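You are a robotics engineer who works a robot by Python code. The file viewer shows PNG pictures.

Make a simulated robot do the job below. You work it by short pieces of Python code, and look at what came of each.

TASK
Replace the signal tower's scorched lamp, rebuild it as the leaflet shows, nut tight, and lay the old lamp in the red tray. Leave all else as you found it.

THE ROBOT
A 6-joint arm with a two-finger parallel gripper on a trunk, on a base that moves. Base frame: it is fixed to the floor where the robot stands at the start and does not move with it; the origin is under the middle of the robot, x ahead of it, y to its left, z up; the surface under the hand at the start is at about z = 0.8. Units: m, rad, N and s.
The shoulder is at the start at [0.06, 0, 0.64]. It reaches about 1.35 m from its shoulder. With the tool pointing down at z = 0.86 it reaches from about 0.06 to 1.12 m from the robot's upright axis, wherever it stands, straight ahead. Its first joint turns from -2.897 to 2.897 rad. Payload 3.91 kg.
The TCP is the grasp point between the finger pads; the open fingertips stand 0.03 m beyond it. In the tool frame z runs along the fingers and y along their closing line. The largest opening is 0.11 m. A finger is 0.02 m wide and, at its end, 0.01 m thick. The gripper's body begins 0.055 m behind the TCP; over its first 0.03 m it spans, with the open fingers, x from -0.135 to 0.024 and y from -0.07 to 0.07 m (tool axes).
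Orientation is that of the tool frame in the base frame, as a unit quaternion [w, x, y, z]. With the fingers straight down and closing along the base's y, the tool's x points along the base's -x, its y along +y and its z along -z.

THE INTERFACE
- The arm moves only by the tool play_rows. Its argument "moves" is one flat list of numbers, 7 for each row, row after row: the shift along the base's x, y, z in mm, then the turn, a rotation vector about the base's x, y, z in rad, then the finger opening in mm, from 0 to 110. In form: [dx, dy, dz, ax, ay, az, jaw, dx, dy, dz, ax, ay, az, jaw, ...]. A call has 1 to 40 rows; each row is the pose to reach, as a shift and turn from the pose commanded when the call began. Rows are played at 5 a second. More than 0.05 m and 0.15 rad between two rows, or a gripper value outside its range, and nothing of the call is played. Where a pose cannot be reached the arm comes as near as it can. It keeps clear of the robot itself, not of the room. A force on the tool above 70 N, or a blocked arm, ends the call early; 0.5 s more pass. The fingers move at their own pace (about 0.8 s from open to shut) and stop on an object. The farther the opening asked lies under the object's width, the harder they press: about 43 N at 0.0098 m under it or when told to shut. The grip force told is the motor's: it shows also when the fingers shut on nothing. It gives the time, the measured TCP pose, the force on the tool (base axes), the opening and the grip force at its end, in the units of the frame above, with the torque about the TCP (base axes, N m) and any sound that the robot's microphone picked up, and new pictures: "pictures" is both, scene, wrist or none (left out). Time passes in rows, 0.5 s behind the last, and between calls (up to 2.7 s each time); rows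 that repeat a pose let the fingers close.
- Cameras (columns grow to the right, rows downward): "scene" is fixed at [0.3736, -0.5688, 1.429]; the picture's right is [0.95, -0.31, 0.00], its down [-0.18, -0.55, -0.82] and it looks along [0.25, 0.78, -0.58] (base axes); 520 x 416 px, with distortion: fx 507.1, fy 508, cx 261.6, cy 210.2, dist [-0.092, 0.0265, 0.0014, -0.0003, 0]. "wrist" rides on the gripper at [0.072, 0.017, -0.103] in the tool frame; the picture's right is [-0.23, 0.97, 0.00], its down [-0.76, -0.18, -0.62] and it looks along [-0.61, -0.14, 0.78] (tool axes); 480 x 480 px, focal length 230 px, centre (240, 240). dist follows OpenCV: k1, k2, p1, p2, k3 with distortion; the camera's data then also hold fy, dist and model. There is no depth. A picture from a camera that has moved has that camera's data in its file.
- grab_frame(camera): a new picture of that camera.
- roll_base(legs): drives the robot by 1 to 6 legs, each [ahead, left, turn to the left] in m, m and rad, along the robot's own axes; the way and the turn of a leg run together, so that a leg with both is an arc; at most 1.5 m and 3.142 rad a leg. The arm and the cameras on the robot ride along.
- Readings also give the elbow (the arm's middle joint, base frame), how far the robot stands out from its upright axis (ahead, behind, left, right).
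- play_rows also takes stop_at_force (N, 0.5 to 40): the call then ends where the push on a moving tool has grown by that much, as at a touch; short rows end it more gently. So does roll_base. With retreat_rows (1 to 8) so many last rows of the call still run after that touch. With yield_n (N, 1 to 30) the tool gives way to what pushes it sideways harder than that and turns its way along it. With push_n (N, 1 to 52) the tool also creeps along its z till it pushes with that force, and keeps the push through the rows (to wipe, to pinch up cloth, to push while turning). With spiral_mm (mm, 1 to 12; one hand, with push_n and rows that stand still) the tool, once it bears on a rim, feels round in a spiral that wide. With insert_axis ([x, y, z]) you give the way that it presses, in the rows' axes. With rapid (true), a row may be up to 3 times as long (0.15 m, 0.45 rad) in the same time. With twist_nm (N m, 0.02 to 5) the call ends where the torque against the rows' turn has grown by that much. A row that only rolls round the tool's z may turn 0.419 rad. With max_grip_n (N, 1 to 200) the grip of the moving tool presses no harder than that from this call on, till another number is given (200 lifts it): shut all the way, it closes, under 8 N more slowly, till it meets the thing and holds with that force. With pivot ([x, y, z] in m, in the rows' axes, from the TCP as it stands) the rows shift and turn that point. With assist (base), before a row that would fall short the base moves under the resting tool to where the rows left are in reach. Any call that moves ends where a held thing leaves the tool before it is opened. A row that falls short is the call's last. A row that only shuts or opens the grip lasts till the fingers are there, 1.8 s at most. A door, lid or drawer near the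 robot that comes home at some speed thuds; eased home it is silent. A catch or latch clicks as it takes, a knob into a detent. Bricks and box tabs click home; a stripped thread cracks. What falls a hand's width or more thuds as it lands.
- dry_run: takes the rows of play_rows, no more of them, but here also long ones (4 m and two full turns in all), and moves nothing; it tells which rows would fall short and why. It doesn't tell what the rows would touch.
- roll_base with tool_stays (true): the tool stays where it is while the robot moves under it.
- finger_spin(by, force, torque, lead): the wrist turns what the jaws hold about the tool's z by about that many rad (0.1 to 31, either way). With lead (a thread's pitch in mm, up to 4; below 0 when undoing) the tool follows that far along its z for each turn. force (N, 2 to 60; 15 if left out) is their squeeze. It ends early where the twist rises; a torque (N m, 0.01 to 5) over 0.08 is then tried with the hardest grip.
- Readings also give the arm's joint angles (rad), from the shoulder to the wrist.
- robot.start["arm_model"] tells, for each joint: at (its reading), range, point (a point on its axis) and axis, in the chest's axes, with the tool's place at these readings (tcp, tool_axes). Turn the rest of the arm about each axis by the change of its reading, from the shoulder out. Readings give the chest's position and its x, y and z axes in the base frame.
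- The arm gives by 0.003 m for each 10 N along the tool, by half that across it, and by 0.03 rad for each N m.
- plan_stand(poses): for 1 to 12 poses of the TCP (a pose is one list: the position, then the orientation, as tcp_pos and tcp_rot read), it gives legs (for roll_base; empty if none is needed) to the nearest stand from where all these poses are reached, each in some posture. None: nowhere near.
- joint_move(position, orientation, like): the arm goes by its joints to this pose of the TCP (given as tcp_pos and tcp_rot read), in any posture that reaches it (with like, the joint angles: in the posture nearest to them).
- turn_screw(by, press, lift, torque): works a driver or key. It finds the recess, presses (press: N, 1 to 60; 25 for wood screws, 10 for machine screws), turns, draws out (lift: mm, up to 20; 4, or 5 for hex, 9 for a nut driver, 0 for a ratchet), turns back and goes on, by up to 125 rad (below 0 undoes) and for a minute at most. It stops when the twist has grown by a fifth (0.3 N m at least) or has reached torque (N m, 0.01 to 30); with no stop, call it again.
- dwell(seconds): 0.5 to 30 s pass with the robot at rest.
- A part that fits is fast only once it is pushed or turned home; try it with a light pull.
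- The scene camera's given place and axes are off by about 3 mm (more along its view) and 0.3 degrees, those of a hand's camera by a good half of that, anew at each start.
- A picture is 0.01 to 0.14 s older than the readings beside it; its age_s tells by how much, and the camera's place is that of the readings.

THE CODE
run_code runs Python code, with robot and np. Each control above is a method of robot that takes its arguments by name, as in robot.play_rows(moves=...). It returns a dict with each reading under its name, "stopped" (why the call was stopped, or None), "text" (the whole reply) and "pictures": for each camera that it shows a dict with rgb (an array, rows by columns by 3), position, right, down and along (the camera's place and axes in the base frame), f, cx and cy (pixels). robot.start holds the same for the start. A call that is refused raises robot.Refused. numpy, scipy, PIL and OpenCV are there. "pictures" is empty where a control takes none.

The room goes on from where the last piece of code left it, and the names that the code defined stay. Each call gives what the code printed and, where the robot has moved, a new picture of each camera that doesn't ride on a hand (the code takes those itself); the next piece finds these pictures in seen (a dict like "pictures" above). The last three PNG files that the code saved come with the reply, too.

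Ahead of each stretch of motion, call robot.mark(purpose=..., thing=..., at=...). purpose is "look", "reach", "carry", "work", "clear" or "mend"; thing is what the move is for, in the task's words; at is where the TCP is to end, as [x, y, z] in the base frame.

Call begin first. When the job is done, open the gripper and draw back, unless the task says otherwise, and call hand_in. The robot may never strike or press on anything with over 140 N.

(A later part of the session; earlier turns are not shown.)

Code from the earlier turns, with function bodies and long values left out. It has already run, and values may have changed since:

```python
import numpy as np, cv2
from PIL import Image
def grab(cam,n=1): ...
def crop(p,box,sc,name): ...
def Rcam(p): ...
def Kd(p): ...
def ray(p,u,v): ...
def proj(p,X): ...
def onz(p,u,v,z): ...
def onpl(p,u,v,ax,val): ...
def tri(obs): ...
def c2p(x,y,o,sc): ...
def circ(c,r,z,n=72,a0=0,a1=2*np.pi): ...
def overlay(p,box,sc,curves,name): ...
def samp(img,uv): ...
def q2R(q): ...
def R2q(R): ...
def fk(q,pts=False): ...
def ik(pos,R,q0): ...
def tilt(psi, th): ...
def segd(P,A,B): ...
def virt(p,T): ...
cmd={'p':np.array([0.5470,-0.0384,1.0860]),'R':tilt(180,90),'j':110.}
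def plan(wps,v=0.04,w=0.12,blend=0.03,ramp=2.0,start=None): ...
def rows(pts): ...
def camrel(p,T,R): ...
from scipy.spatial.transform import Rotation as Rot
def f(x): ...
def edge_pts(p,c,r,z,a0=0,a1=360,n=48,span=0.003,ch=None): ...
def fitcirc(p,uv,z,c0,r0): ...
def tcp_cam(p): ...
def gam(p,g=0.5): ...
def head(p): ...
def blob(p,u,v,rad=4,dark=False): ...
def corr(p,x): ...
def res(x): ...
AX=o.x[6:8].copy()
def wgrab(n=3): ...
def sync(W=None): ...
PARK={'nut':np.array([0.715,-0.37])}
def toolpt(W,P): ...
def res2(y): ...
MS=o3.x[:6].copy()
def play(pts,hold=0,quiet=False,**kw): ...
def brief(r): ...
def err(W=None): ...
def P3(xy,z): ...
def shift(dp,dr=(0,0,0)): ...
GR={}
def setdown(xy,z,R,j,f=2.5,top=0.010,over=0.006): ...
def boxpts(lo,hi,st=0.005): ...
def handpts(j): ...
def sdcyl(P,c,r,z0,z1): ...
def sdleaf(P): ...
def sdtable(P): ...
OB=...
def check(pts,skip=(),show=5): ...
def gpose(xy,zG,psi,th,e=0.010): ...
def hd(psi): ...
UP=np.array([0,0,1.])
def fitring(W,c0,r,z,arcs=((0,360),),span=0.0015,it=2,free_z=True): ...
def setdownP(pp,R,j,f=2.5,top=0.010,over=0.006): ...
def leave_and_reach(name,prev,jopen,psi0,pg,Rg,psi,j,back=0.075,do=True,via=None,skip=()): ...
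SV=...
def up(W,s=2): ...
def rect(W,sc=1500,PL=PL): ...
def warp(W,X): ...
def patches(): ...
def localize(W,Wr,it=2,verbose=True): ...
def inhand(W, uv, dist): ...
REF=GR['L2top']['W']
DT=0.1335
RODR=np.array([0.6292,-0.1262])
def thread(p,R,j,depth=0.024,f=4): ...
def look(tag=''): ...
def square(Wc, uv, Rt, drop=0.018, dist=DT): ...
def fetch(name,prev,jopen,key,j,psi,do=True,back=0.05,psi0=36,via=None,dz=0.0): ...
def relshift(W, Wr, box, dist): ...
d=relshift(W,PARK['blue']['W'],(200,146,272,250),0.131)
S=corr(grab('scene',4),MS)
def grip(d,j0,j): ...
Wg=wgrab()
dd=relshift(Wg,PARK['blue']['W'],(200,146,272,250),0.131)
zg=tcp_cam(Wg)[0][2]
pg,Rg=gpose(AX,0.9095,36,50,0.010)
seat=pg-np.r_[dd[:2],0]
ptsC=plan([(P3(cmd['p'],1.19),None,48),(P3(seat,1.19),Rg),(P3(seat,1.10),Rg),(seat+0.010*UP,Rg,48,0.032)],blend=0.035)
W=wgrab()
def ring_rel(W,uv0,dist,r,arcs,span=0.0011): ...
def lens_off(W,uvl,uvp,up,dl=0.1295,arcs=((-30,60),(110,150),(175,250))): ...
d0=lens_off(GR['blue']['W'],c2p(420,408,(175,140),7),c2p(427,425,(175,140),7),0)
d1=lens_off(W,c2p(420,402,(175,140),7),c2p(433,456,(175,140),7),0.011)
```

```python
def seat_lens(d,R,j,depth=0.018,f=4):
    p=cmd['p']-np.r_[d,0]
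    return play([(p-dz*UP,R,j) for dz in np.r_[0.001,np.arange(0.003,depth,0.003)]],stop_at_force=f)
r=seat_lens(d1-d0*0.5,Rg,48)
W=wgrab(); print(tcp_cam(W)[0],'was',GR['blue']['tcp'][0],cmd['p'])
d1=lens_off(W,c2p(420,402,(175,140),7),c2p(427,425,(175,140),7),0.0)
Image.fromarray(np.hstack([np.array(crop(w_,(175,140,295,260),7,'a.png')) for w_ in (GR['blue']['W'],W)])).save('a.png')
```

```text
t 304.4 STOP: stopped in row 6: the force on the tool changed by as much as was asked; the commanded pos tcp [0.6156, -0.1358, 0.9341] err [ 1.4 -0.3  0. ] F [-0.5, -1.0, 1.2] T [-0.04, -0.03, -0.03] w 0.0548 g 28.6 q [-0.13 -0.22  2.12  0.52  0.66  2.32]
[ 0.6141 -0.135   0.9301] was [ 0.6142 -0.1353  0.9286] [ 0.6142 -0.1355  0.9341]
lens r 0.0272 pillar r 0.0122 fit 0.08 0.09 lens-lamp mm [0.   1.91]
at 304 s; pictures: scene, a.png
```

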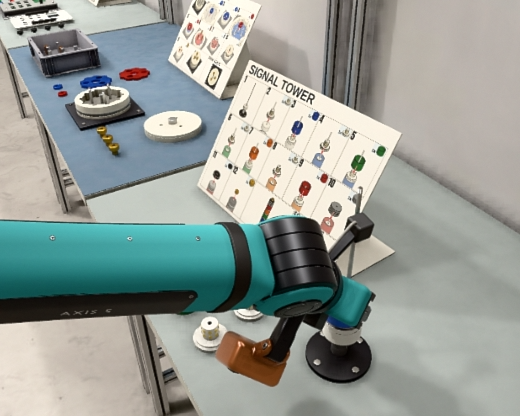

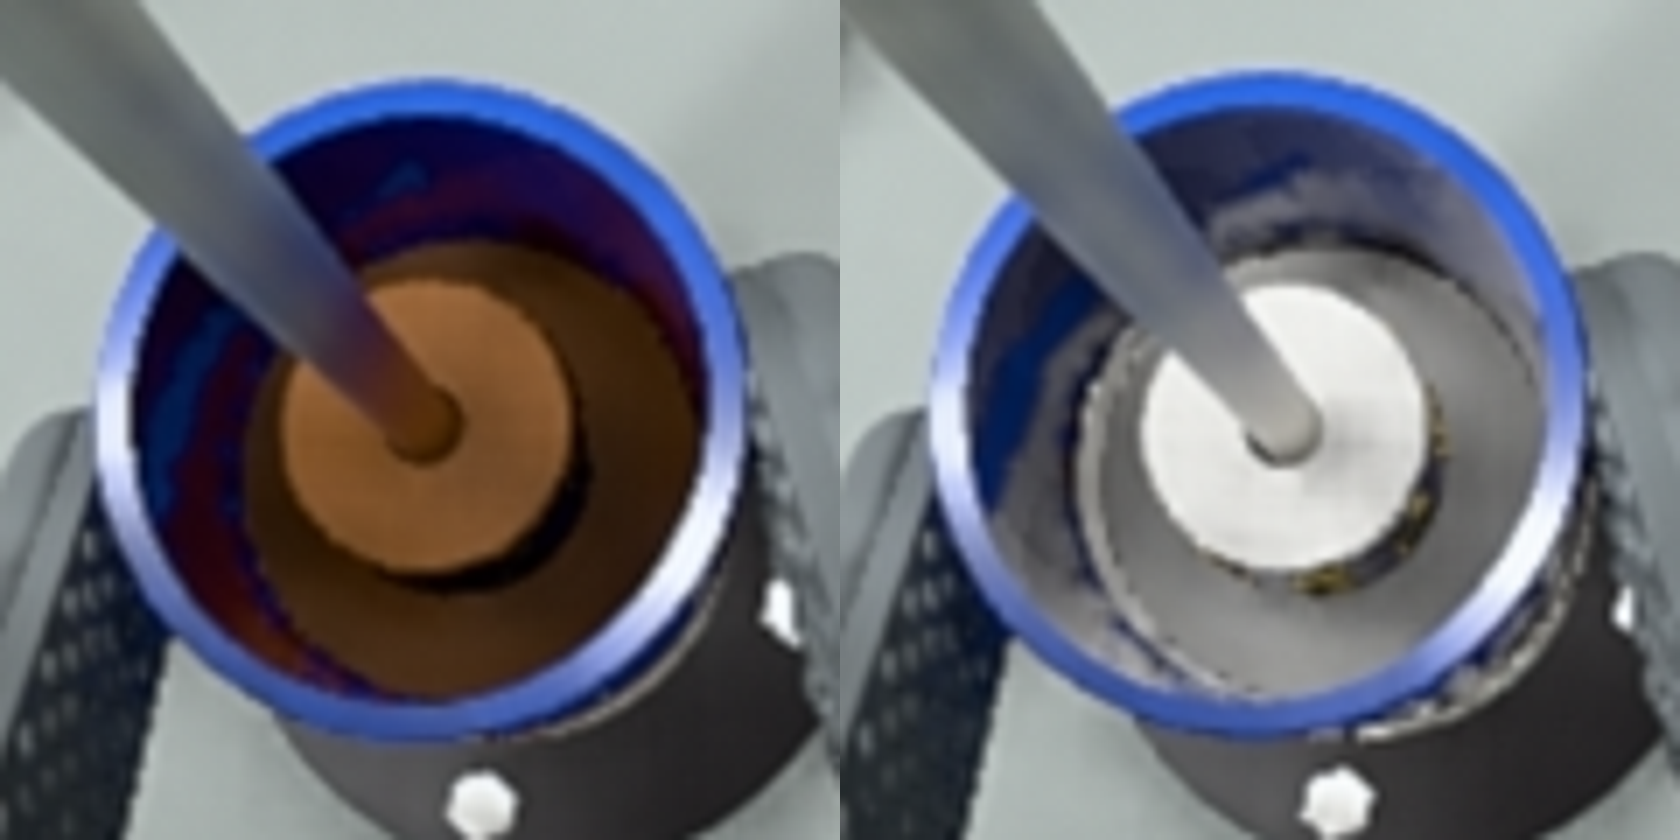

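```python
robot.mark(purpose='work',thing="blue lens",at=list(P3(cmd['p'],0.9286)))
def spiral(dxy,push=6,mm=2,axis=(0,0,-1)):
    p=cmd['p']+np.r_[dxy,0]
    r=robot.play_rows(moves=rows([(p,cmd['R'],cmd['j'])]*2),push_n=push,spiral_mm=mm,insert_axis=list(axis)); cmd['p']=p; brief(r); return r
r=spiral([0,-0.0006])
W=wgrab(); print(tcp_cam(W)[0],'was',GR['blue']['tcp'][0],err(W))
d1=lens_off(W,c2p(420,402,(175,140),7),c2p(427,425,(175,140),7),0.0)
Image.fromarray(np.hstack([np.array(crop(w_,(175,140,295,260),7,'a.png')) for w_ in (GR['blue']['W'],W)])).save('a.png')
```

```text
t 311.1 STOP: stopped in row 2: it sank and bears again, or is held from two sides; the commanded pose i tcp [0.6151, -0.1379, 0.9287] err [ 0.9 -1.8 -5.4] F [0.29, -0.59, 5.36] T [0.03, -0.04, 0.04] w 0.0548 g 29.0 q [-0.12 -0.22  2.13  0.53  0.65  2.34]
    the tool went since the first touch: [0.0011, -0.0028, -0.0038]
[ 0.615  -0.1368  0.9281] was [ 0.6142 -0.1353  0.9286] (array([ 0.0008, -0.0007, -0.006 ]), array([ 0.0166,  0.002 , -0.0315]))
lens r 0.0273 pillar r 0.0127 fit 0.13 0.07 lens-lamp mm [ 0.5  -1.19]
at 311 s; pictures: scene, a.png
```

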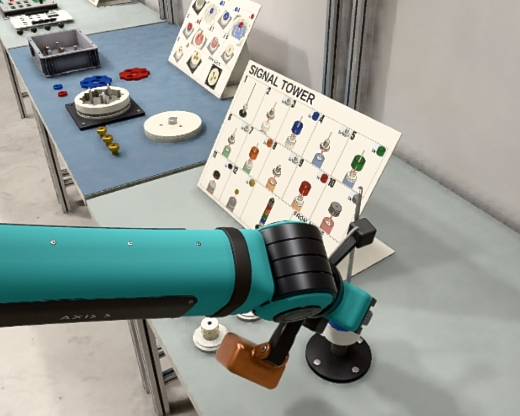

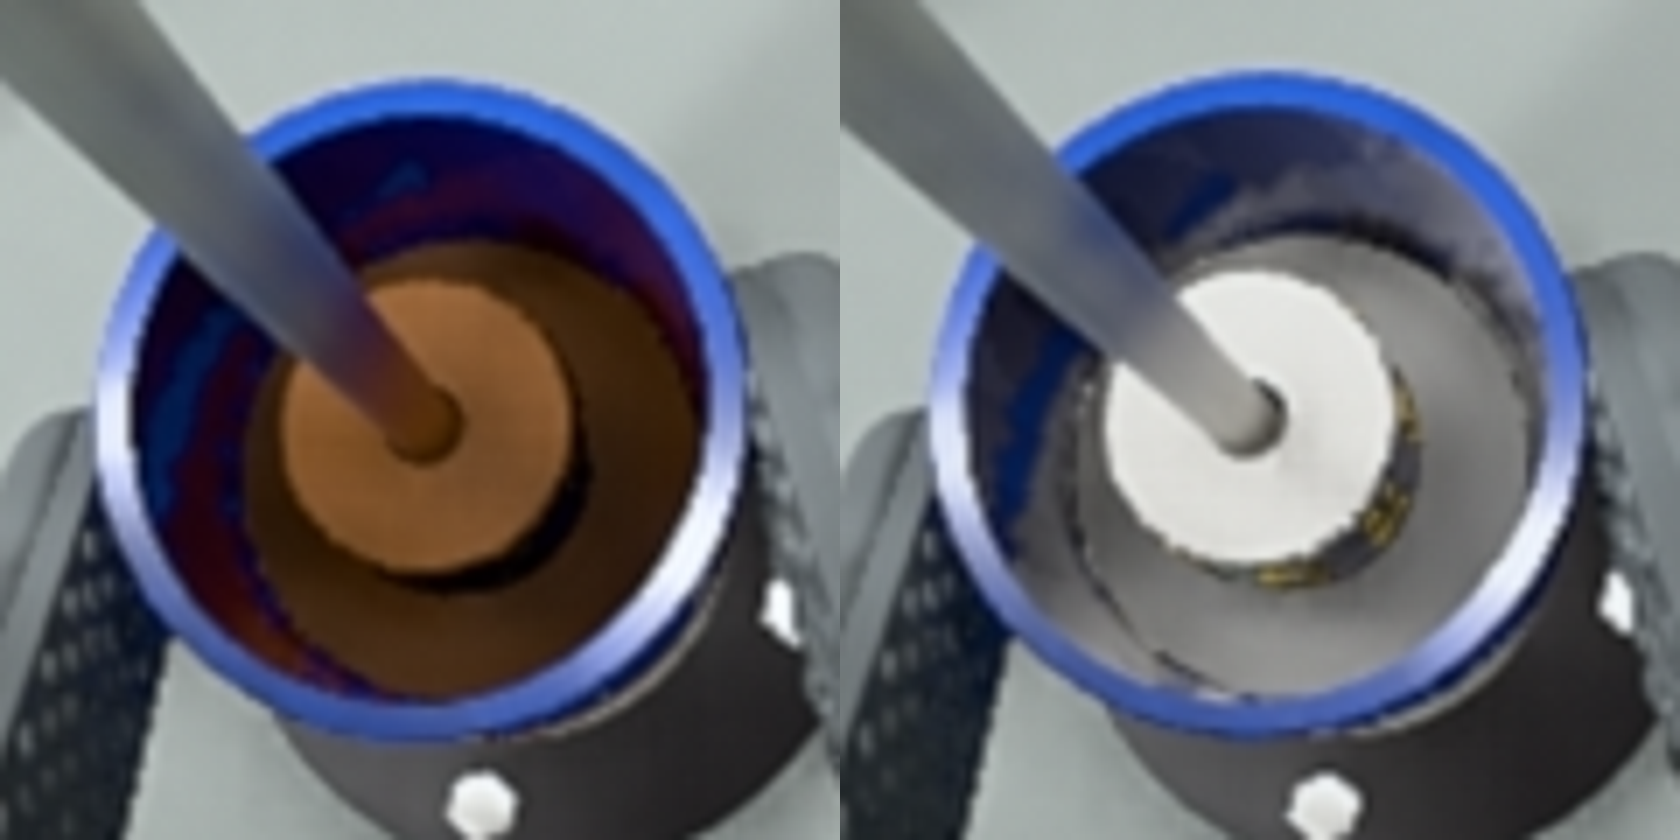

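```python
print(r['stopped'])
def resync(r,W,press=0.0):
    T,R=tcp_cam(W); Rr=q2R(r['tcp_rot']); Rm=Rot.concatenate([R,Rr]).mean()
    cmd.update(p=0.5*T+0.5*(np.array(r['tcp_pos'])-Rm.apply([0.0018,0,0]))-press*UP,R=Rm)
resync(r,W,0.001)
OB['stack']=(AX,0.0275,0.8,0.926); del OB['pillar']
r=fetch('second lamp','blue lens',70,'L2',44,55,back=0.055)
W=wgrab(); print(err(W))
uv=blob(W,234,199,8,True); uv0=blob(PARK['L2']['W'],234,199,8,True); d=inhand(W,uv,DT)-inhand(W,uv0,DT); print(uv,uv0,d*1000)
S=corr(grab('scene',6),MS)
Image.fromarray(np.hstack([np.array(crop(w_,(305,270,380,360),10,'a.png')) for w_ in (SV[-1][0],S)])).save('a.png')
```

```text
stopped in row 2: it sank and bears again, or is held from two sides; the commanded pose is now the measured one
10 rows; q [-0.35 -0.44  0.    2.15  0.54  0.62  2.07] [-0.08 -0.23  0.    2.43  0.68  0.76  2.33]
   [(('fing', 'L2'), 4, 9), (('fing', 'stack'), 6, 0), (('fing', 'L2p'), 9, 9), (('cop', 'table'), 14, 9), (('fing', 'table'), 15, 9), (('cam', 'rod'), 26, 0)]
t 314.3  tcp [0.4435, -0.0499, 0.8485] err [ 1.5 -0.3  3.1] F [-0.8, -0.1, -0.4] T [0.0, -0.01, -0.01] w 0.0445 g 0.1 q [-0.35 -0.39  2.42  0.69  0.62  2.07]
(array([ 0.001 , -0.0001,  0.0018]), array([ 0.0033, -0.0001, -0.0019]))
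(np.float64(234.02452965453102), np.float64(200.89407296894075)) (np.float64(234.0263561209467), np.float64(198.68773545732515)) [-0.9301 -0.9207  0.    ]
at 314 s; pictures: scene, a.png
```

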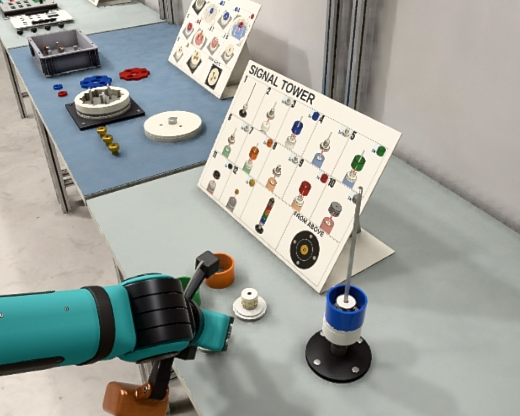

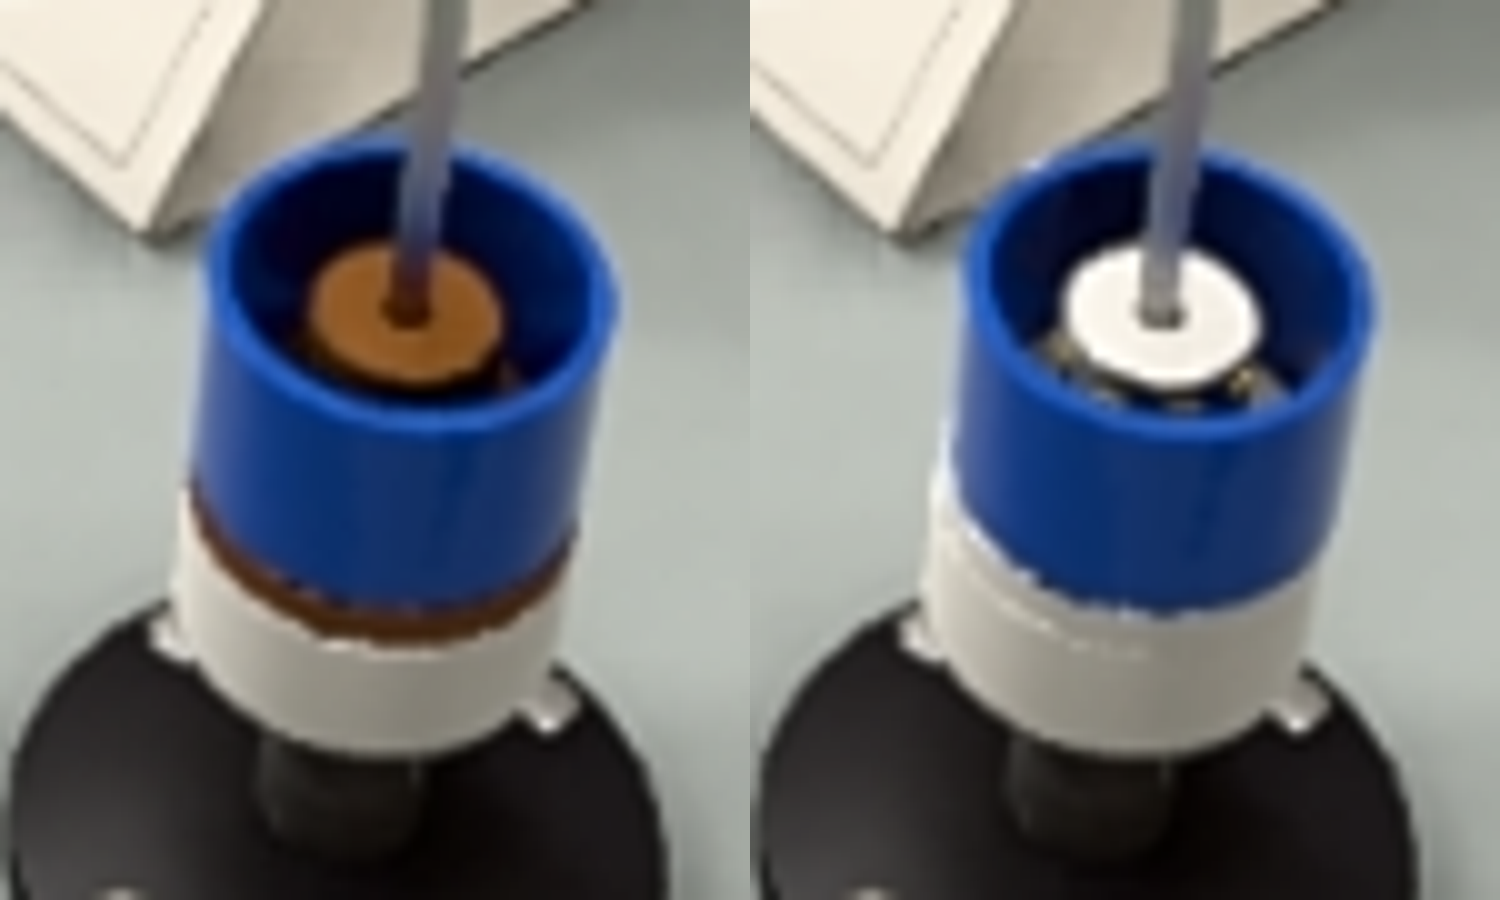

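```python
shift((0.0005,0,0.002))
cmd_z=0.8455
p=np.r_[cmd['p'][:2]+d[:2]*0.6,cmd_z]
r=play([(p,cmd['R'],36),(p,cmd['R'],17)],hold=2)
Wg=wgrab(); print(blob(Wg,234,199,8,True),tcp_cam(Wg)[0],err(Wg))
del OB['L2'],OB['L2p']
ph,Rh=gpose(AX,0.825,36,50,0.009); ph[2]=cmd_z+0.304+0.004
ptsC=plan([(P3(p,1.18),None,17),(P3(ph,1.18),Rh),(ph,Rh,17,0.02)],blend=0.06); check(ptsC,show=5)
print([(round(np.linalg.norm(q[0][:2]+0.018*hd(40)[:2]-AX),3),round(q[0][2]-0.0445,3)) for q in ptsC[-8:]])
robot.mark(purpose='carry',thing="second lamp",at=list(P3(ph,0.9695)))
r=play(ptsC); d,Wc=look()
```

```text
t 315.4  tcp [0.4448, -0.051, 0.8479] err [ 2.9 -0.8  2.4] F [0.52, 0.76, 2.67] T [0.09, 0.02, -0.01] w 0.0233 g 28.4 q [-0.35 -0.39  2.42  0.69  0.62  2.06]
(np.float64(234.19140506635958), np.float64(199.66894051875647)) [ 0.4428 -0.0508  0.8467] (array([ 0.0009, -0.0006,  0.0012]), array([ 0.0042,  0.0001, -0.0024]))
16 rows; q [-0.35 -0.46  0.    1.7   0.36  0.64  2.09] [-0.13 -0.23  0.    2.41  0.67  1.15  2.56]
   [(('fing', 'rod'), 21, 15), (('cop', 'table'), 23, 0), (('fing', 'table'), 25, 0), (('fing', 'green'), 47, 0), (('fing', 'L3'), 52, 0)]
[(np.float64(0.185), np.float64(1.114)), (np.float64(0.152), np.float64(1.134)), (np.float64(0.113), np.float64(1.136)), (np.float64(0.073), np.float64(1.136)), (np.float64(0.034), np.float64(1.136)), (np.float64(0.002), np.float64(1.129)), (np.float64(0.001), np.float64(1.114)), (np.float64(0.001), np.float64(1.109))]
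t 319.1  tcp [0.6183, -0.1373, 1.1544] err [ 3.  -1.1  0.9] F [-0.4, 0.0, -0.1] T [0.0, 0.0, -0.01] w 0.0233 g 27.8 q [-0.12 -0.23  1.73  0.37  1.03  2.54]
 lamp-rod mm [ 1.52 -1.69] tcp [ 0.6166 -0.138   1.1525] err [ 0.0012 -0.0017 -0.001 ] [-0.0057 -0.0034  0.003 ] [234.13 199.62]
at 319 s; pictures: scene
```

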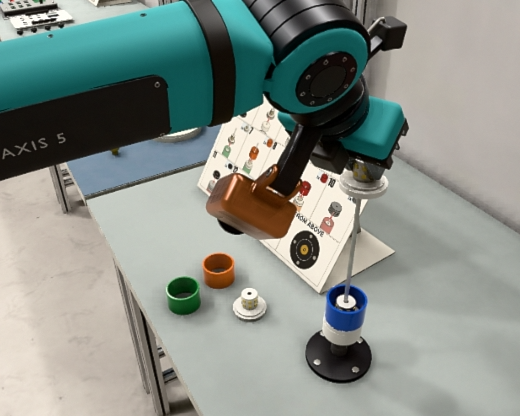

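```python
p=cmd['p']+[-0.0016,0.0013,-0.003]
r=play([(p,Rot.from_rotvec([0.004,0.002,0])*Rh,17)]); d,Wc=look()
```

```text
t 319.8  tcp [0.6153, -0.1354, 1.15] err [ 1.6 -0.5 -0.5] F [0.9, 0.6, -0.4] T [0.03, -0.01, 0.0] w 0.0233 g 28.3 q [-0.12 -0.24  1.74  0.38  1.03  2.54]
 lamp-rod mm [-0.31 -0.25] tcp [ 0.6147 -0.1367  1.1484] err [ 0.001  -0.0017 -0.0021] [-0.0032 -0.0059  0.0033] [234.11 199.6 ]
at 320 s; pictures: scene
```

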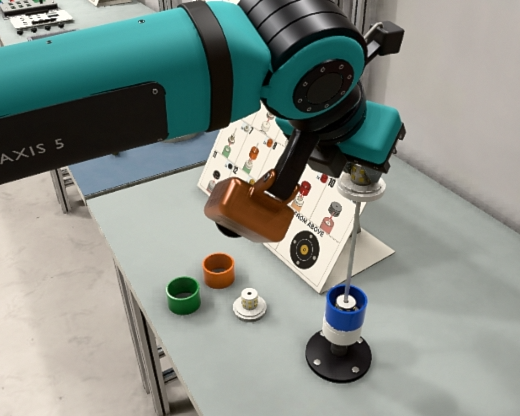

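```python
robot.mark(purpose='work',thing="second lamp",at=list(P3(cmd['p'],1.07)))
r=spiral([0,0],push=8); print(r['stopped']); d,Wc=look()
```

```text
t 332.0  tcp [0.6163, -0.1374, 1.0699] err [  2.6  -2.5 -80.6] F [0.04, -0.08, -0.45] T [-0.04, -0.01, 0.01] w 0.0233 g 28.2 q [-0.12 -0.25  1.9   0.42  0.89  2.48]
None
 lamp-rod mm [-0.91 -0.28] tcp [ 0.6146 -0.1361  1.0706] err [ 0.0008 -0.0012 -0.0799] [-0.0041 -0.006   0.002 ] [234.58 200.71]
at 332 s; pictures: scene
```

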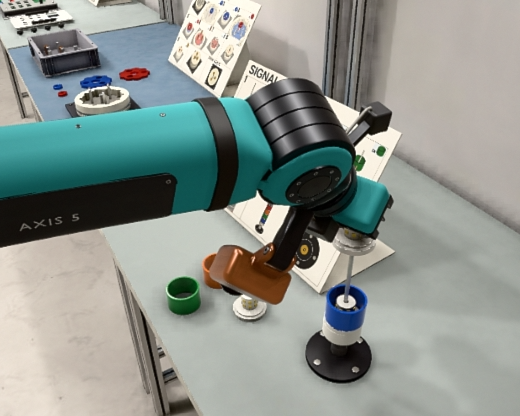

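```python
cmd['p']=cmd['p']-0.08*UP
seat=P3(cmd['p'],0.9700); Rc=cmd['R']
robot.mark(purpose='carry',thing="second lamp",at=list(seat))
r=play(plan([(seat+0.009*UP,Rc,17,0.028)]))
r=setdownP(seat,Rc,17,f=5,top=0.009,over=0.007)
W=wgrab(); print(tcp_cam(W)[0],'was',GR['L2']['tcp'][0],err(W))
Image.fromarray(np.hstack([np.array(crop(w_,(175,140,295,260),7,'a.png')) for w_ in (GR['L2']['W'],W)])).save('a.png')
OB['stack']=(AX,0.0275,0.8,0.937); OB['pillar']=(AX,0.0125,0.8,0.9635)
_=fetch('green lens','second lamp',44,'green',70,62,do=False)
```

```text
t 333.8  tcp [0.6151, -0.1369, 0.9789] err [ 1.4 -2.  -0.1] F [0.3, -0.6, 0.5] T [-0.02, 0.01, -0.04] w 0.0233 g 28.1 q [-0.12 -0.23  2.06  0.48  0.74  2.37]
t 335.3 STOP: stopped in row 5: the force on the tool changed by as much as was asked; the commanded pos tcp [0.6148, -0.1364, 0.9726] err [ 1.1 -1.5  0. ] F [0.0, -1.2, 1.4] T [-0.03, -0.01, -0.02] w 0.0233 g 28.1 q [-0.12 -0.23  2.07  0.49  0.73  2.36]
[ 0.614  -0.1357  0.9696] was [ 0.6141 -0.1361  0.9692] (array([ 0.0003, -0.0008, -0.003 ]), array([-0.    , -0.0039,  0.0027]))
12 rows; q [-0.58 -0.4   0.    2.07  0.49  0.54  2.17] [-0.09 -0.24  0.    2.39  0.64  0.8   2.37]
   [(('fing', 'green'), 7, 11), (('fing', 'pillar'), 7, 0), (('cop', 'table'), 9, 11), (('fing', 'stack'), 10, 0), (('fing', 'table'), 12, 11), (('fing', 'rod'), 17, 0)]
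at 335 s; pictures: scene, a.png
```

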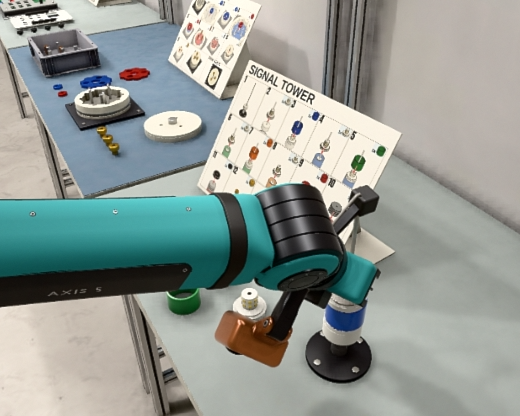

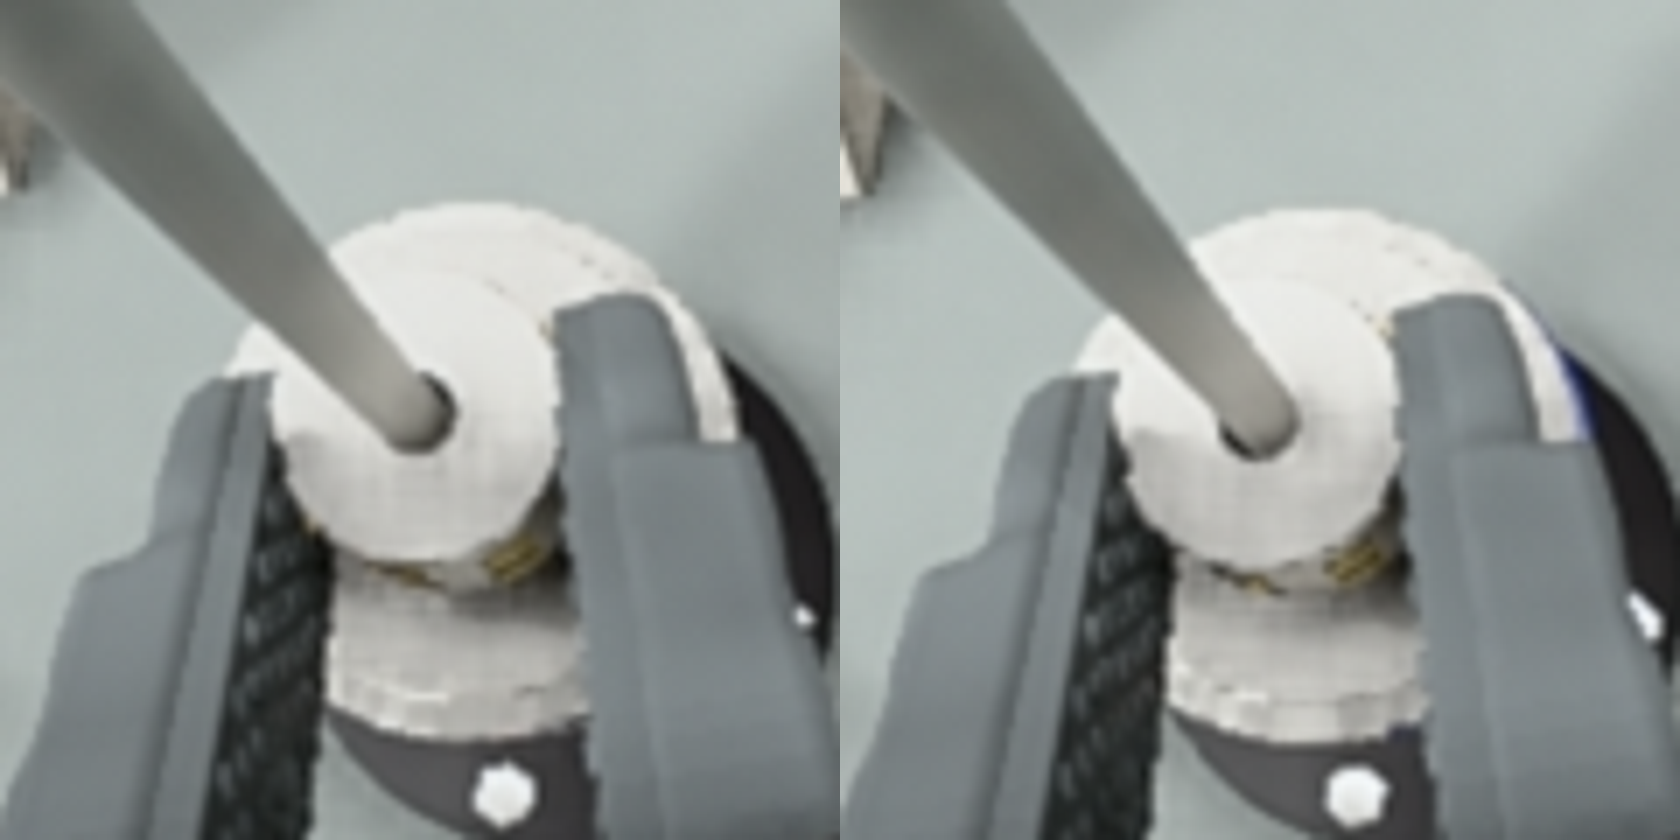

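```python
shift((0.0006,-0.0012,-0.0015),(0,-0.003,0.002))
r=fetch('green lens','second lamp',44,'green',70,62,dz=0.001)
W=wgrab(); print(err(W))
d=relshift(W,PARK['green']['W'],(200,150,272,250),0.131)
S=corr(grab('scene',6),MS)
Image.fromarray(np.hstack([np.array(crop(w_,(305,255,380,360),9,'a.png')) for w_ in (SV[2][0],S)])).save('a.png')
```

```text
12 rows; q [-0.58 -0.4   0.    2.07  0.49  0.54  2.18] [-0.09 -0.24  0.    2.39  0.64  0.8   2.36]
   [(('fing', 'green'), 7, 11), (('fing', 'stack'), 8, 0), (('fing', 'pillar'), 9, 0), (('cop', 'table'), 10, 11), (('fing', 'table'), 13, 11), (('fing', 'rod'), 18, 0)]
t 339.1  tcp [0.4215, 0.0419, 0.8456] err [2.5 1.  1.8] F [0.8, -0.3, -0.2] T [0.0, 0.02, 0.01] w 0.0708 g 0.1 q [-0.58 -0.33  2.39  0.63  0.54  2.2 ]
(array([ 0.0004,  0.0019, -0.0008]), array([-0.0018, -0.0013, -0.004 ]))
px 2.05 3.35 ncc 0.976 move mm [-0.29 -2.29  0.  ]
at 339 s; pictures: scene, a.png
```

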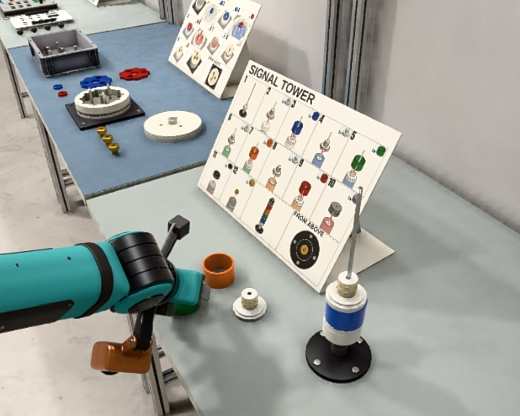

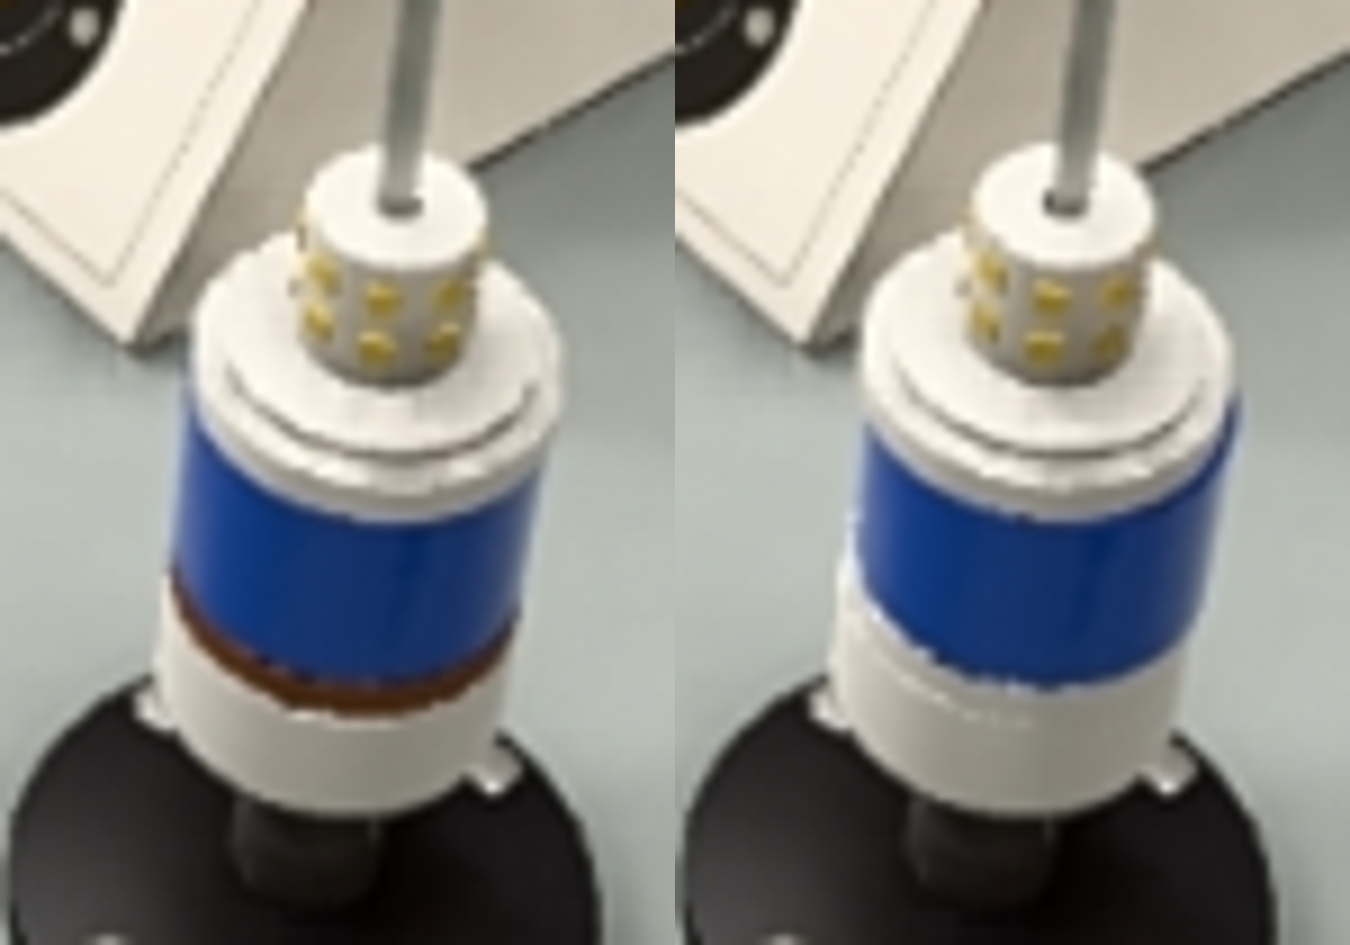

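```python
r=grip(d*0.6,65,48); Wg=wgrab(); dd=relshift(Wg,PARK['green']['W'],(200,150,272,250),0.131); print(tcp_cam(Wg)[0],cmd['p'])
del OB['green']
pg,Rg=gpose(AX,0.9535,36,50,0.010); seat=pg-np.r_[dd[:2],0]+[-0.0005,0,0]; seat[2]=cmd['p'][2]+0.132
ptsC=plan([(P3(cmd['p'],1.19),None,48),(P3(seat,1.19),Rg),(P3(seat,1.10),Rg),(seat+0.008*UP,Rg,48,0.032)],blend=0.045); check(ptsC,show=6)
robot.mark(purpose='carry',thing="green lens",at=list(seat))
r=play(ptsC)
W=wgrab(); print(err(W))
Image.fromarray(np.hstack([np.array(crop(w_,(175,140,295,260),7,'a.png')) for w_ in (GR['green']['W'],W)])).save('a.png')
d0=lens_off(GR['green']['W'],c2p(423,420,(175,140),7),c2p(427,425,(175,140),7),0,dl=0.131)
d1=lens_off(W,c2p(423,420,(175,140),7),c2p(436,445,(175,140),7),0.008,dl=0.131)
```

```text
t 340.2  tcp [0.4193, 0.0408, 0.8462] err [0.4 1.2 2.4] F [-0.28, -0.21, 0.09] T [-0.05, 0.0, -0.01] w 0.0548 g 26.3 q [-0.58 -0.34  2.39  0.63  0.55  2.19]
px 0.71 3.01 ncc 0.982 move mm [-0.77 -1.63  0.  ]
[0.4183 0.0409 0.844 ] [0.4189 0.0396 0.8438]
23 rows; q [-0.58 -0.41  0.    1.69  0.35  0.56  2.2 ] [-0.13 -0.23  0.    2.38  0.62  1.13  2.59]
   [(('fing', 'pillar'), 10, 22), (('cam', 'rod'), 13, 22), (('fing', 'stack'), 17, 22), (('fing', 'rod'), 20, 17), (('cop', 'table'), 20, 0), (('fing', 'table'), 23, 0)]
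t 345.6  tcp [0.618, -0.1347, 0.9838] err [ 1.6 -0.7  0. ] F [-0.4, 0.3, -0.5] T [-0.03, -0.01, -0.02] w 0.0548 g 26.1 q [-0.13 -0.23  2.04  0.46  0.75  2.4 ]
(array([-0.0007, -0.0012, -0.0028]), array([-0.0039,  0.0021, -0.003 ]))
lens r 0.0271 pillar r 0.0125 fit 0.06 0.09 lens-lamp mm [-0.17  0.1 ]
lens r 0.0269 pillar r 0.0124 fit 0.12 0.09 lens-lamp mm [-0.15 -0.76]
at 346 s; pictures: scene, a.png
```

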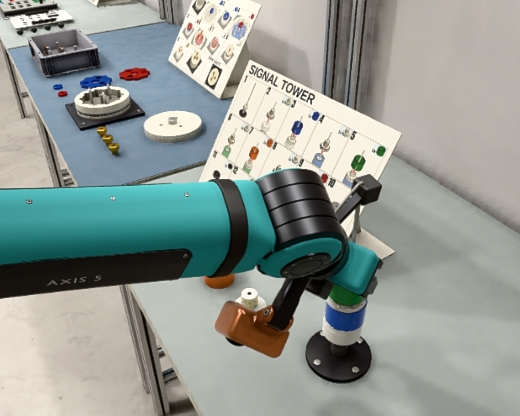

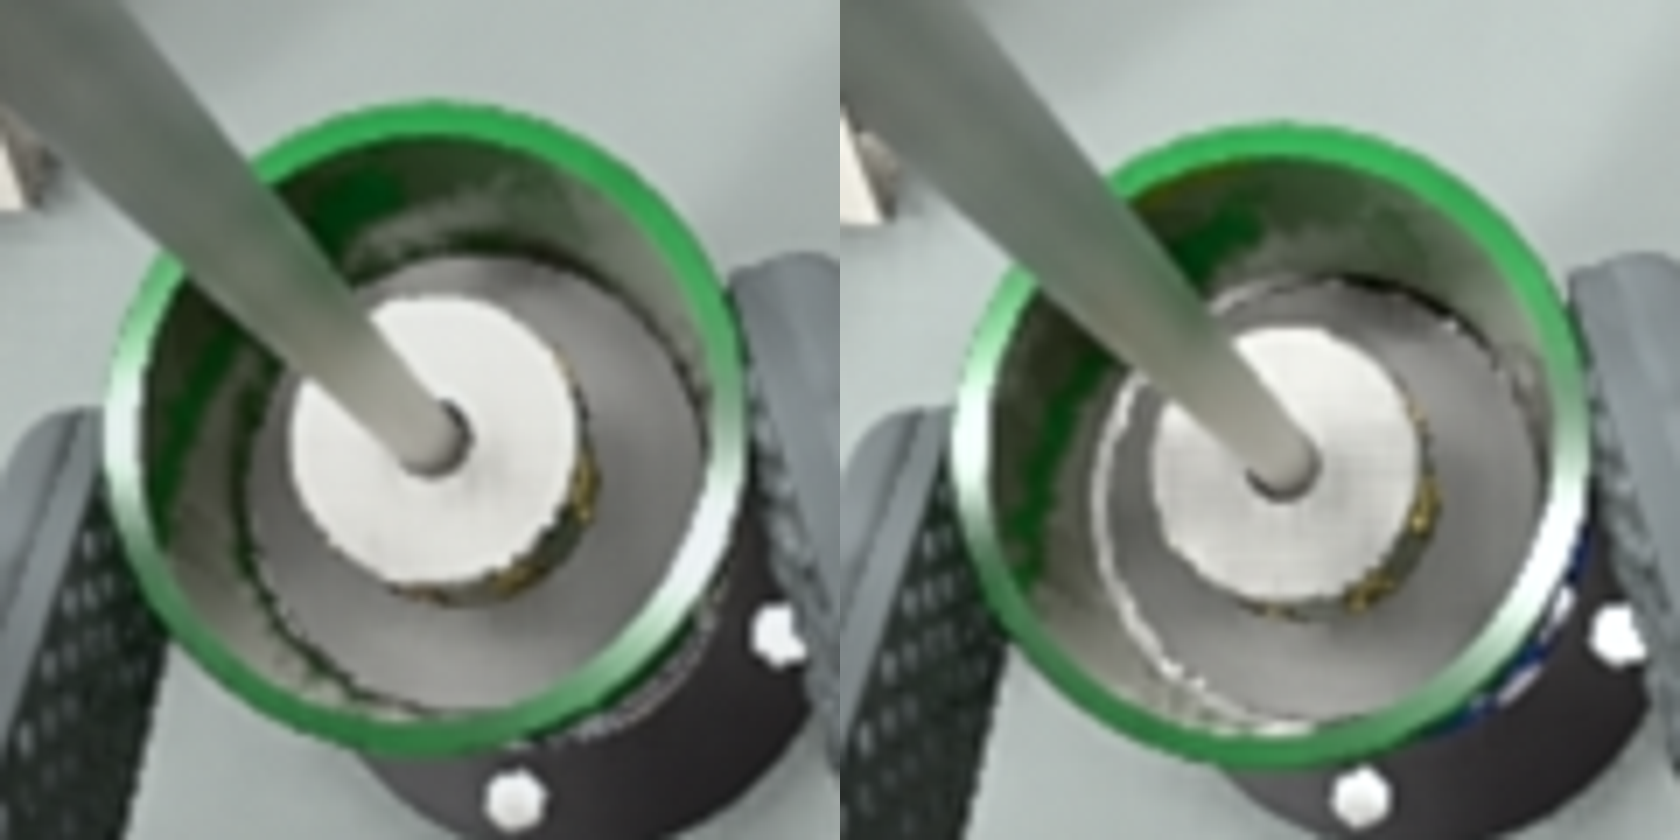

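```python
d1=lens_off(W,c2p(430,446,(175,140),7),c2p(444,464,(175,140),7),0.007,dl=0.132)
dd=d1-d0; print(dd)
r=seat_lens(np.array([dd[0],0.3*dd[1]]),Rg,48,depth=0.015)
W=wgrab(); print(tcp_cam(W)[0],'was',GR['green']['tcp'][0],cmd['p'])
d1=lens_off(W,c2p(430,446,(175,140),7),c2p(437,455,(175,140),7),0.0,dl=0.132)
Image.fromarray(np.hstack([np.array(crop(w_,(175,140,295,260),7,'a.png')) for w_ in (GR['green']['W'],W)])).save('a.png')
```

```text
lens r 0.0269 pillar r 0.0124 fit 0.08 0.1 lens-lamp mm [-0.33 -0.75]
[-0.0002 -0.0009]
t 347.3 STOP: stopped in row 5: the force on the tool changed by as much as was asked; the commanded pos tcp [0.6184, -0.1338, 0.9776] err [ 1.8 -0.   0. ] F [0.0, -0.3, 0.9] T [0.01, -0.04, -0.03] w 0.0548 g 26.2 q [-0.13 -0.23  2.05  0.47  0.74  2.4 ]
[ 0.6171 -0.1336  0.9751] was [ 0.6155 -0.1366  0.9743] [ 0.6166 -0.1338  0.9776]
lens r 0.027 pillar r 0.0124 fit 0.06 0.1 lens-lamp mm [0.61 0.66]
at 347 s; pictures: scene, a.png
```

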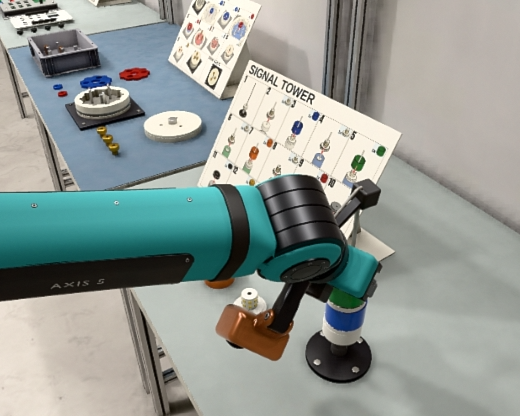

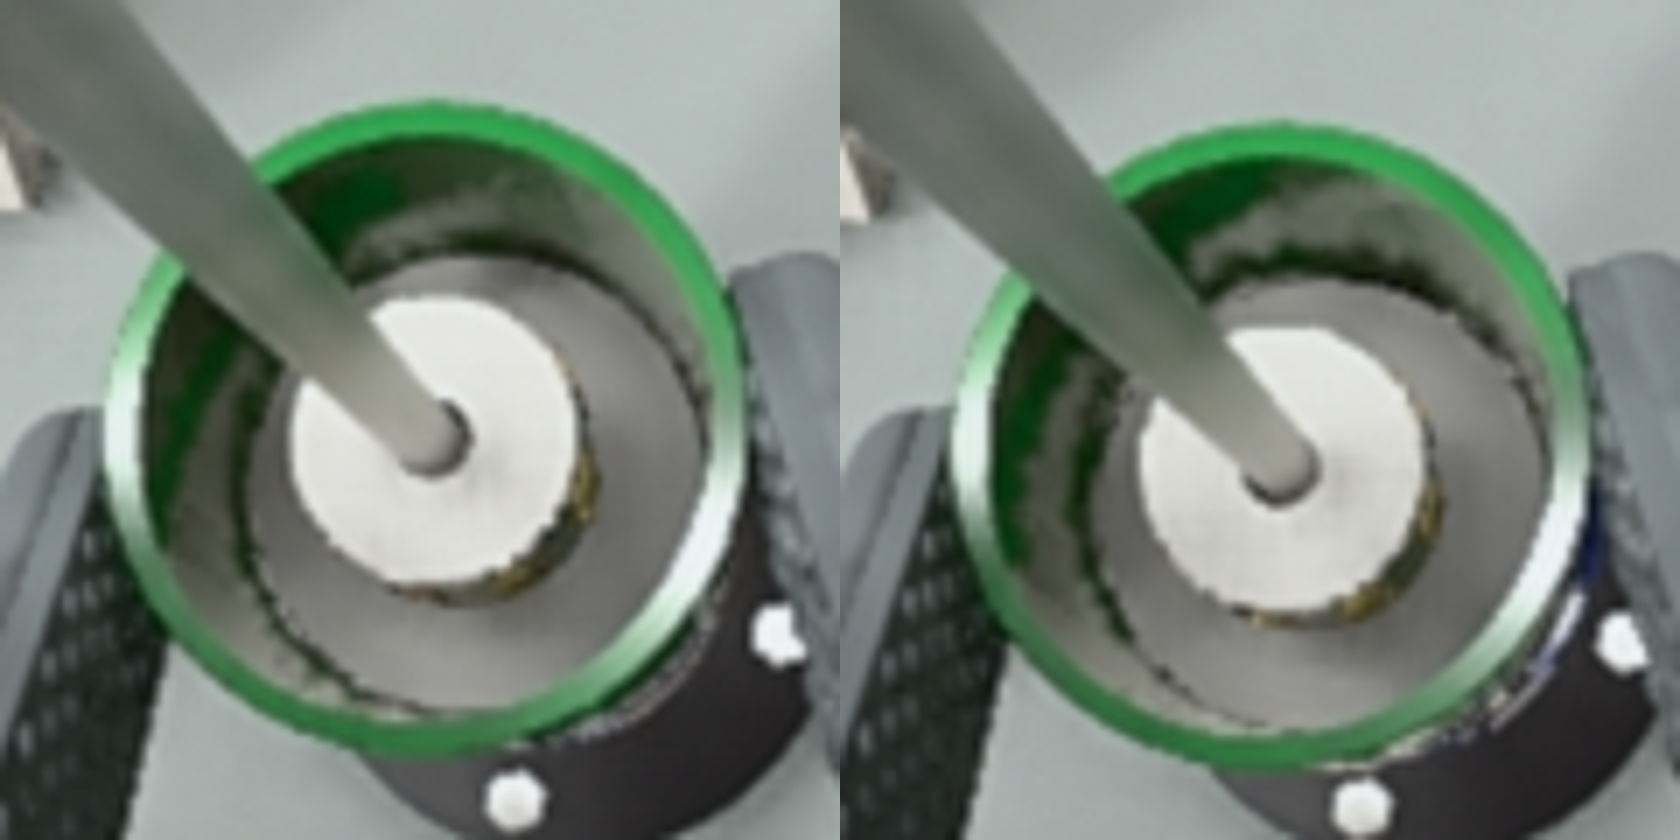

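```python
shift((0,0,-0.0018))
OB['stack']=(AX,0.0275,0.8,0.970); del OB['pillar']
r=fetch('third lamp','green lens',70,'L3',44,54,back=0.06,via=[(P3((0.535,-0.085),0.975),tilt(46,56),50)])
W=wgrab(); print(err(W))
uv=blob(W,234,202,8,True); uv0=blob(PARK['L3']['W'],234,202,8,True); d=inhand(W,uv,0.138)-inhand(W,uv0,0.138); print(uv,uv0,d*1000)
S=corr(grab('scene',6),MS)
Image.fromarray(np.hstack([np.array(crop(w_,(305,250,380,360),9,'a.png')) for w_ in (GR['L3top']['S'],S)])).save('a.png')
```

```text
11 rows; q [-0.43 -0.32  0.    2.06  0.36  0.68  2.35] [-0.09 -0.19  0.    2.23  0.49  0.86  2.43]
   [(('fing', 'L3'), 5, 10), (('fing', 'stack'), 6, 0), (('fing', 'L3p'), 8, 10), (('fing', 'table'), 16, 10), (('cam', 'rod'), 19, 0), (('fing', 'rod'), 31, 0)]
t 350.6  tcp [0.5226, -0.0046, 0.8487] err [1.6 0.2 1.1] F [-1.0, -0.1, -0.4] T [-0.03, 0.0, 0.02] w 0.0442 g 0.0 q [-0.43 -0.2   2.23  0.4   0.68  2.38]
(array([-0.001 ,  0.0009, -0.0006]), array([-0.0015,  0.0004, -0.0008]))
(np.float64(234.96890687429575), np.float64(203.53143888945806)) (np.float64(234.49732824569014), np.float64(202.6532022115673)) [-0.1914 -0.5582  0.    ]
at 351 s; pictures: scene, a.png
```

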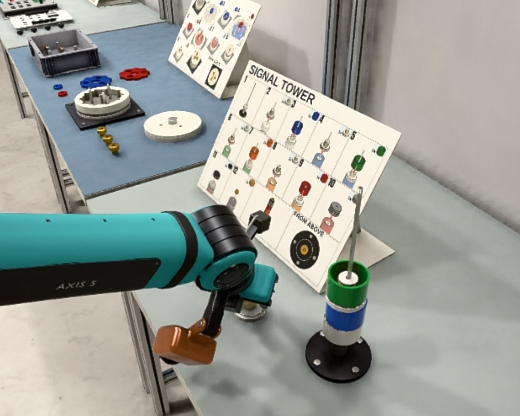

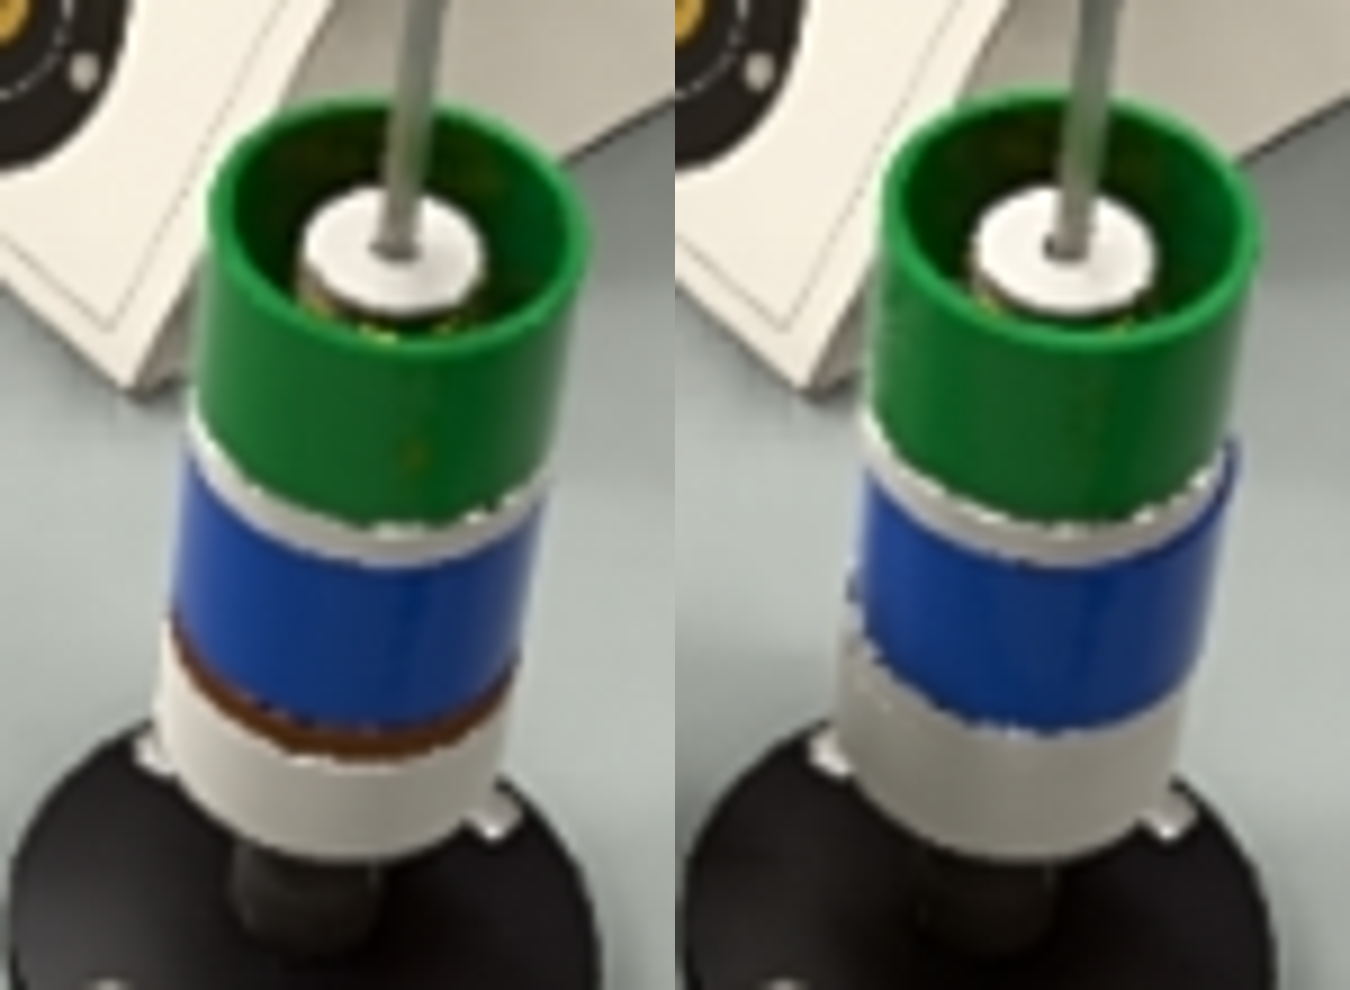

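```python
r=grip(d*0.5,36,17); Wg=wgrab(); uvh=np.array(blob(Wg,234,202,8,True)); print(uvh,tcp_cam(Wg)[0],err(Wg))
def look(tag='',uv=None,dt=DT):
    W=wgrab(); Wc=localize(W,REF,verbose=False); uv=uv if uv is not None else blob(W,234,199,8,True); d=inhand(Wc,uv,dt)[:2]-RODR
    print(tag,'lamp-rod mm',(d*1000).round(2),'tcp',tcp_cam(Wc)[0],'err',*[x.round(4) for x in err(Wc)],np.round(uv,2)); return d,Wc
RODR=np.array([0.6291,-0.1263])
del OB['L3'],OB['L3p']
p=cmd['p'].copy()
ph,Rh=gpose(AX,0.825,36,60,0.010); ph[2]=p[2]+0.304+0.004; ph[:2]+=[0.0003,0]
ptsC=plan([(P3(p,1.18),None,17),(P3(ph,1.18),Rh),(ph,Rh,17,0.02)],blend=0.055); check(ptsC,show=5)
print([(round(np.linalg.norm(q[0][:2]+0.014*hd(40)[:2]-AX),3),round(q[0][2]-0.046,3)) for q in ptsC[-8:]])
robot.mark(purpose='carry',thing="third lamp",at=list(P3(ph,1.015)))
r=play(ptsC); d,Wc=look(uv=uvh,dt=0.135); crop(Wc,(205,170,270,235),12,'b.png')
```

```text
t 352.0  tcp [0.5225, -0.0046, 0.8484] err [1.6 0.5 0.8] F [0.4, 0.06, 0.47] T [0.02, -0.02, -0.02] w 0.0231 g 27.1 q [-0.43 -0.2   2.23  0.39  0.68  2.38]
[234.4932 202.7154] [ 0.5199 -0.004   0.8467] (array([-0.001 ,  0.0011, -0.0009]), array([-0.0021,  0.0016, -0.0012]))
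15 rows; q [-0.43 -0.26  0.    1.61  0.24  0.7   2.38] [-0.16 -0.17  0.    2.22  0.39  1.26  2.65]
   [(('fing', 'rod'), 21, 14), (('fing', 'table'), 26, 0), (('cop', 'table'), 44, 0), (('fing', 'orange'), 45, 0), (('body', 'stack'), 62, 0)]
[(np.float64(0.163), np.float64(1.079)), (np.float64(0.152), np.float64(1.117)), (np.float64(0.117), np.float64(1.134)), (np.float64(0.078), np.float64(1.134)), (np.float64(0.038), np.float64(1.134)), (np.float64(0.002), np.float64(1.129)), (np.float64(0.001), np.float64(1.115)), (np.float64(0.001), np.float64(1.11))]
t 355.8  tcp [0.6217, -0.1321, 1.1565] err [2.6 1.6 0.9] F [0.2, 0.3, 0.1] T [-0.02, 0.02, 0.01] w 0.0231 g 27.2 q [-0.16 -0.18  1.64  0.24  1.21  2.65]
 lamp-rod mm [1.19 2.33] tcp [ 0.6187 -0.132   1.1544] err [-0.0003  0.0017 -0.0012] [-0.0017  0.0008 -0.0024] [234.49 202.72]
at 356 s; pictures: scene, b.png
```

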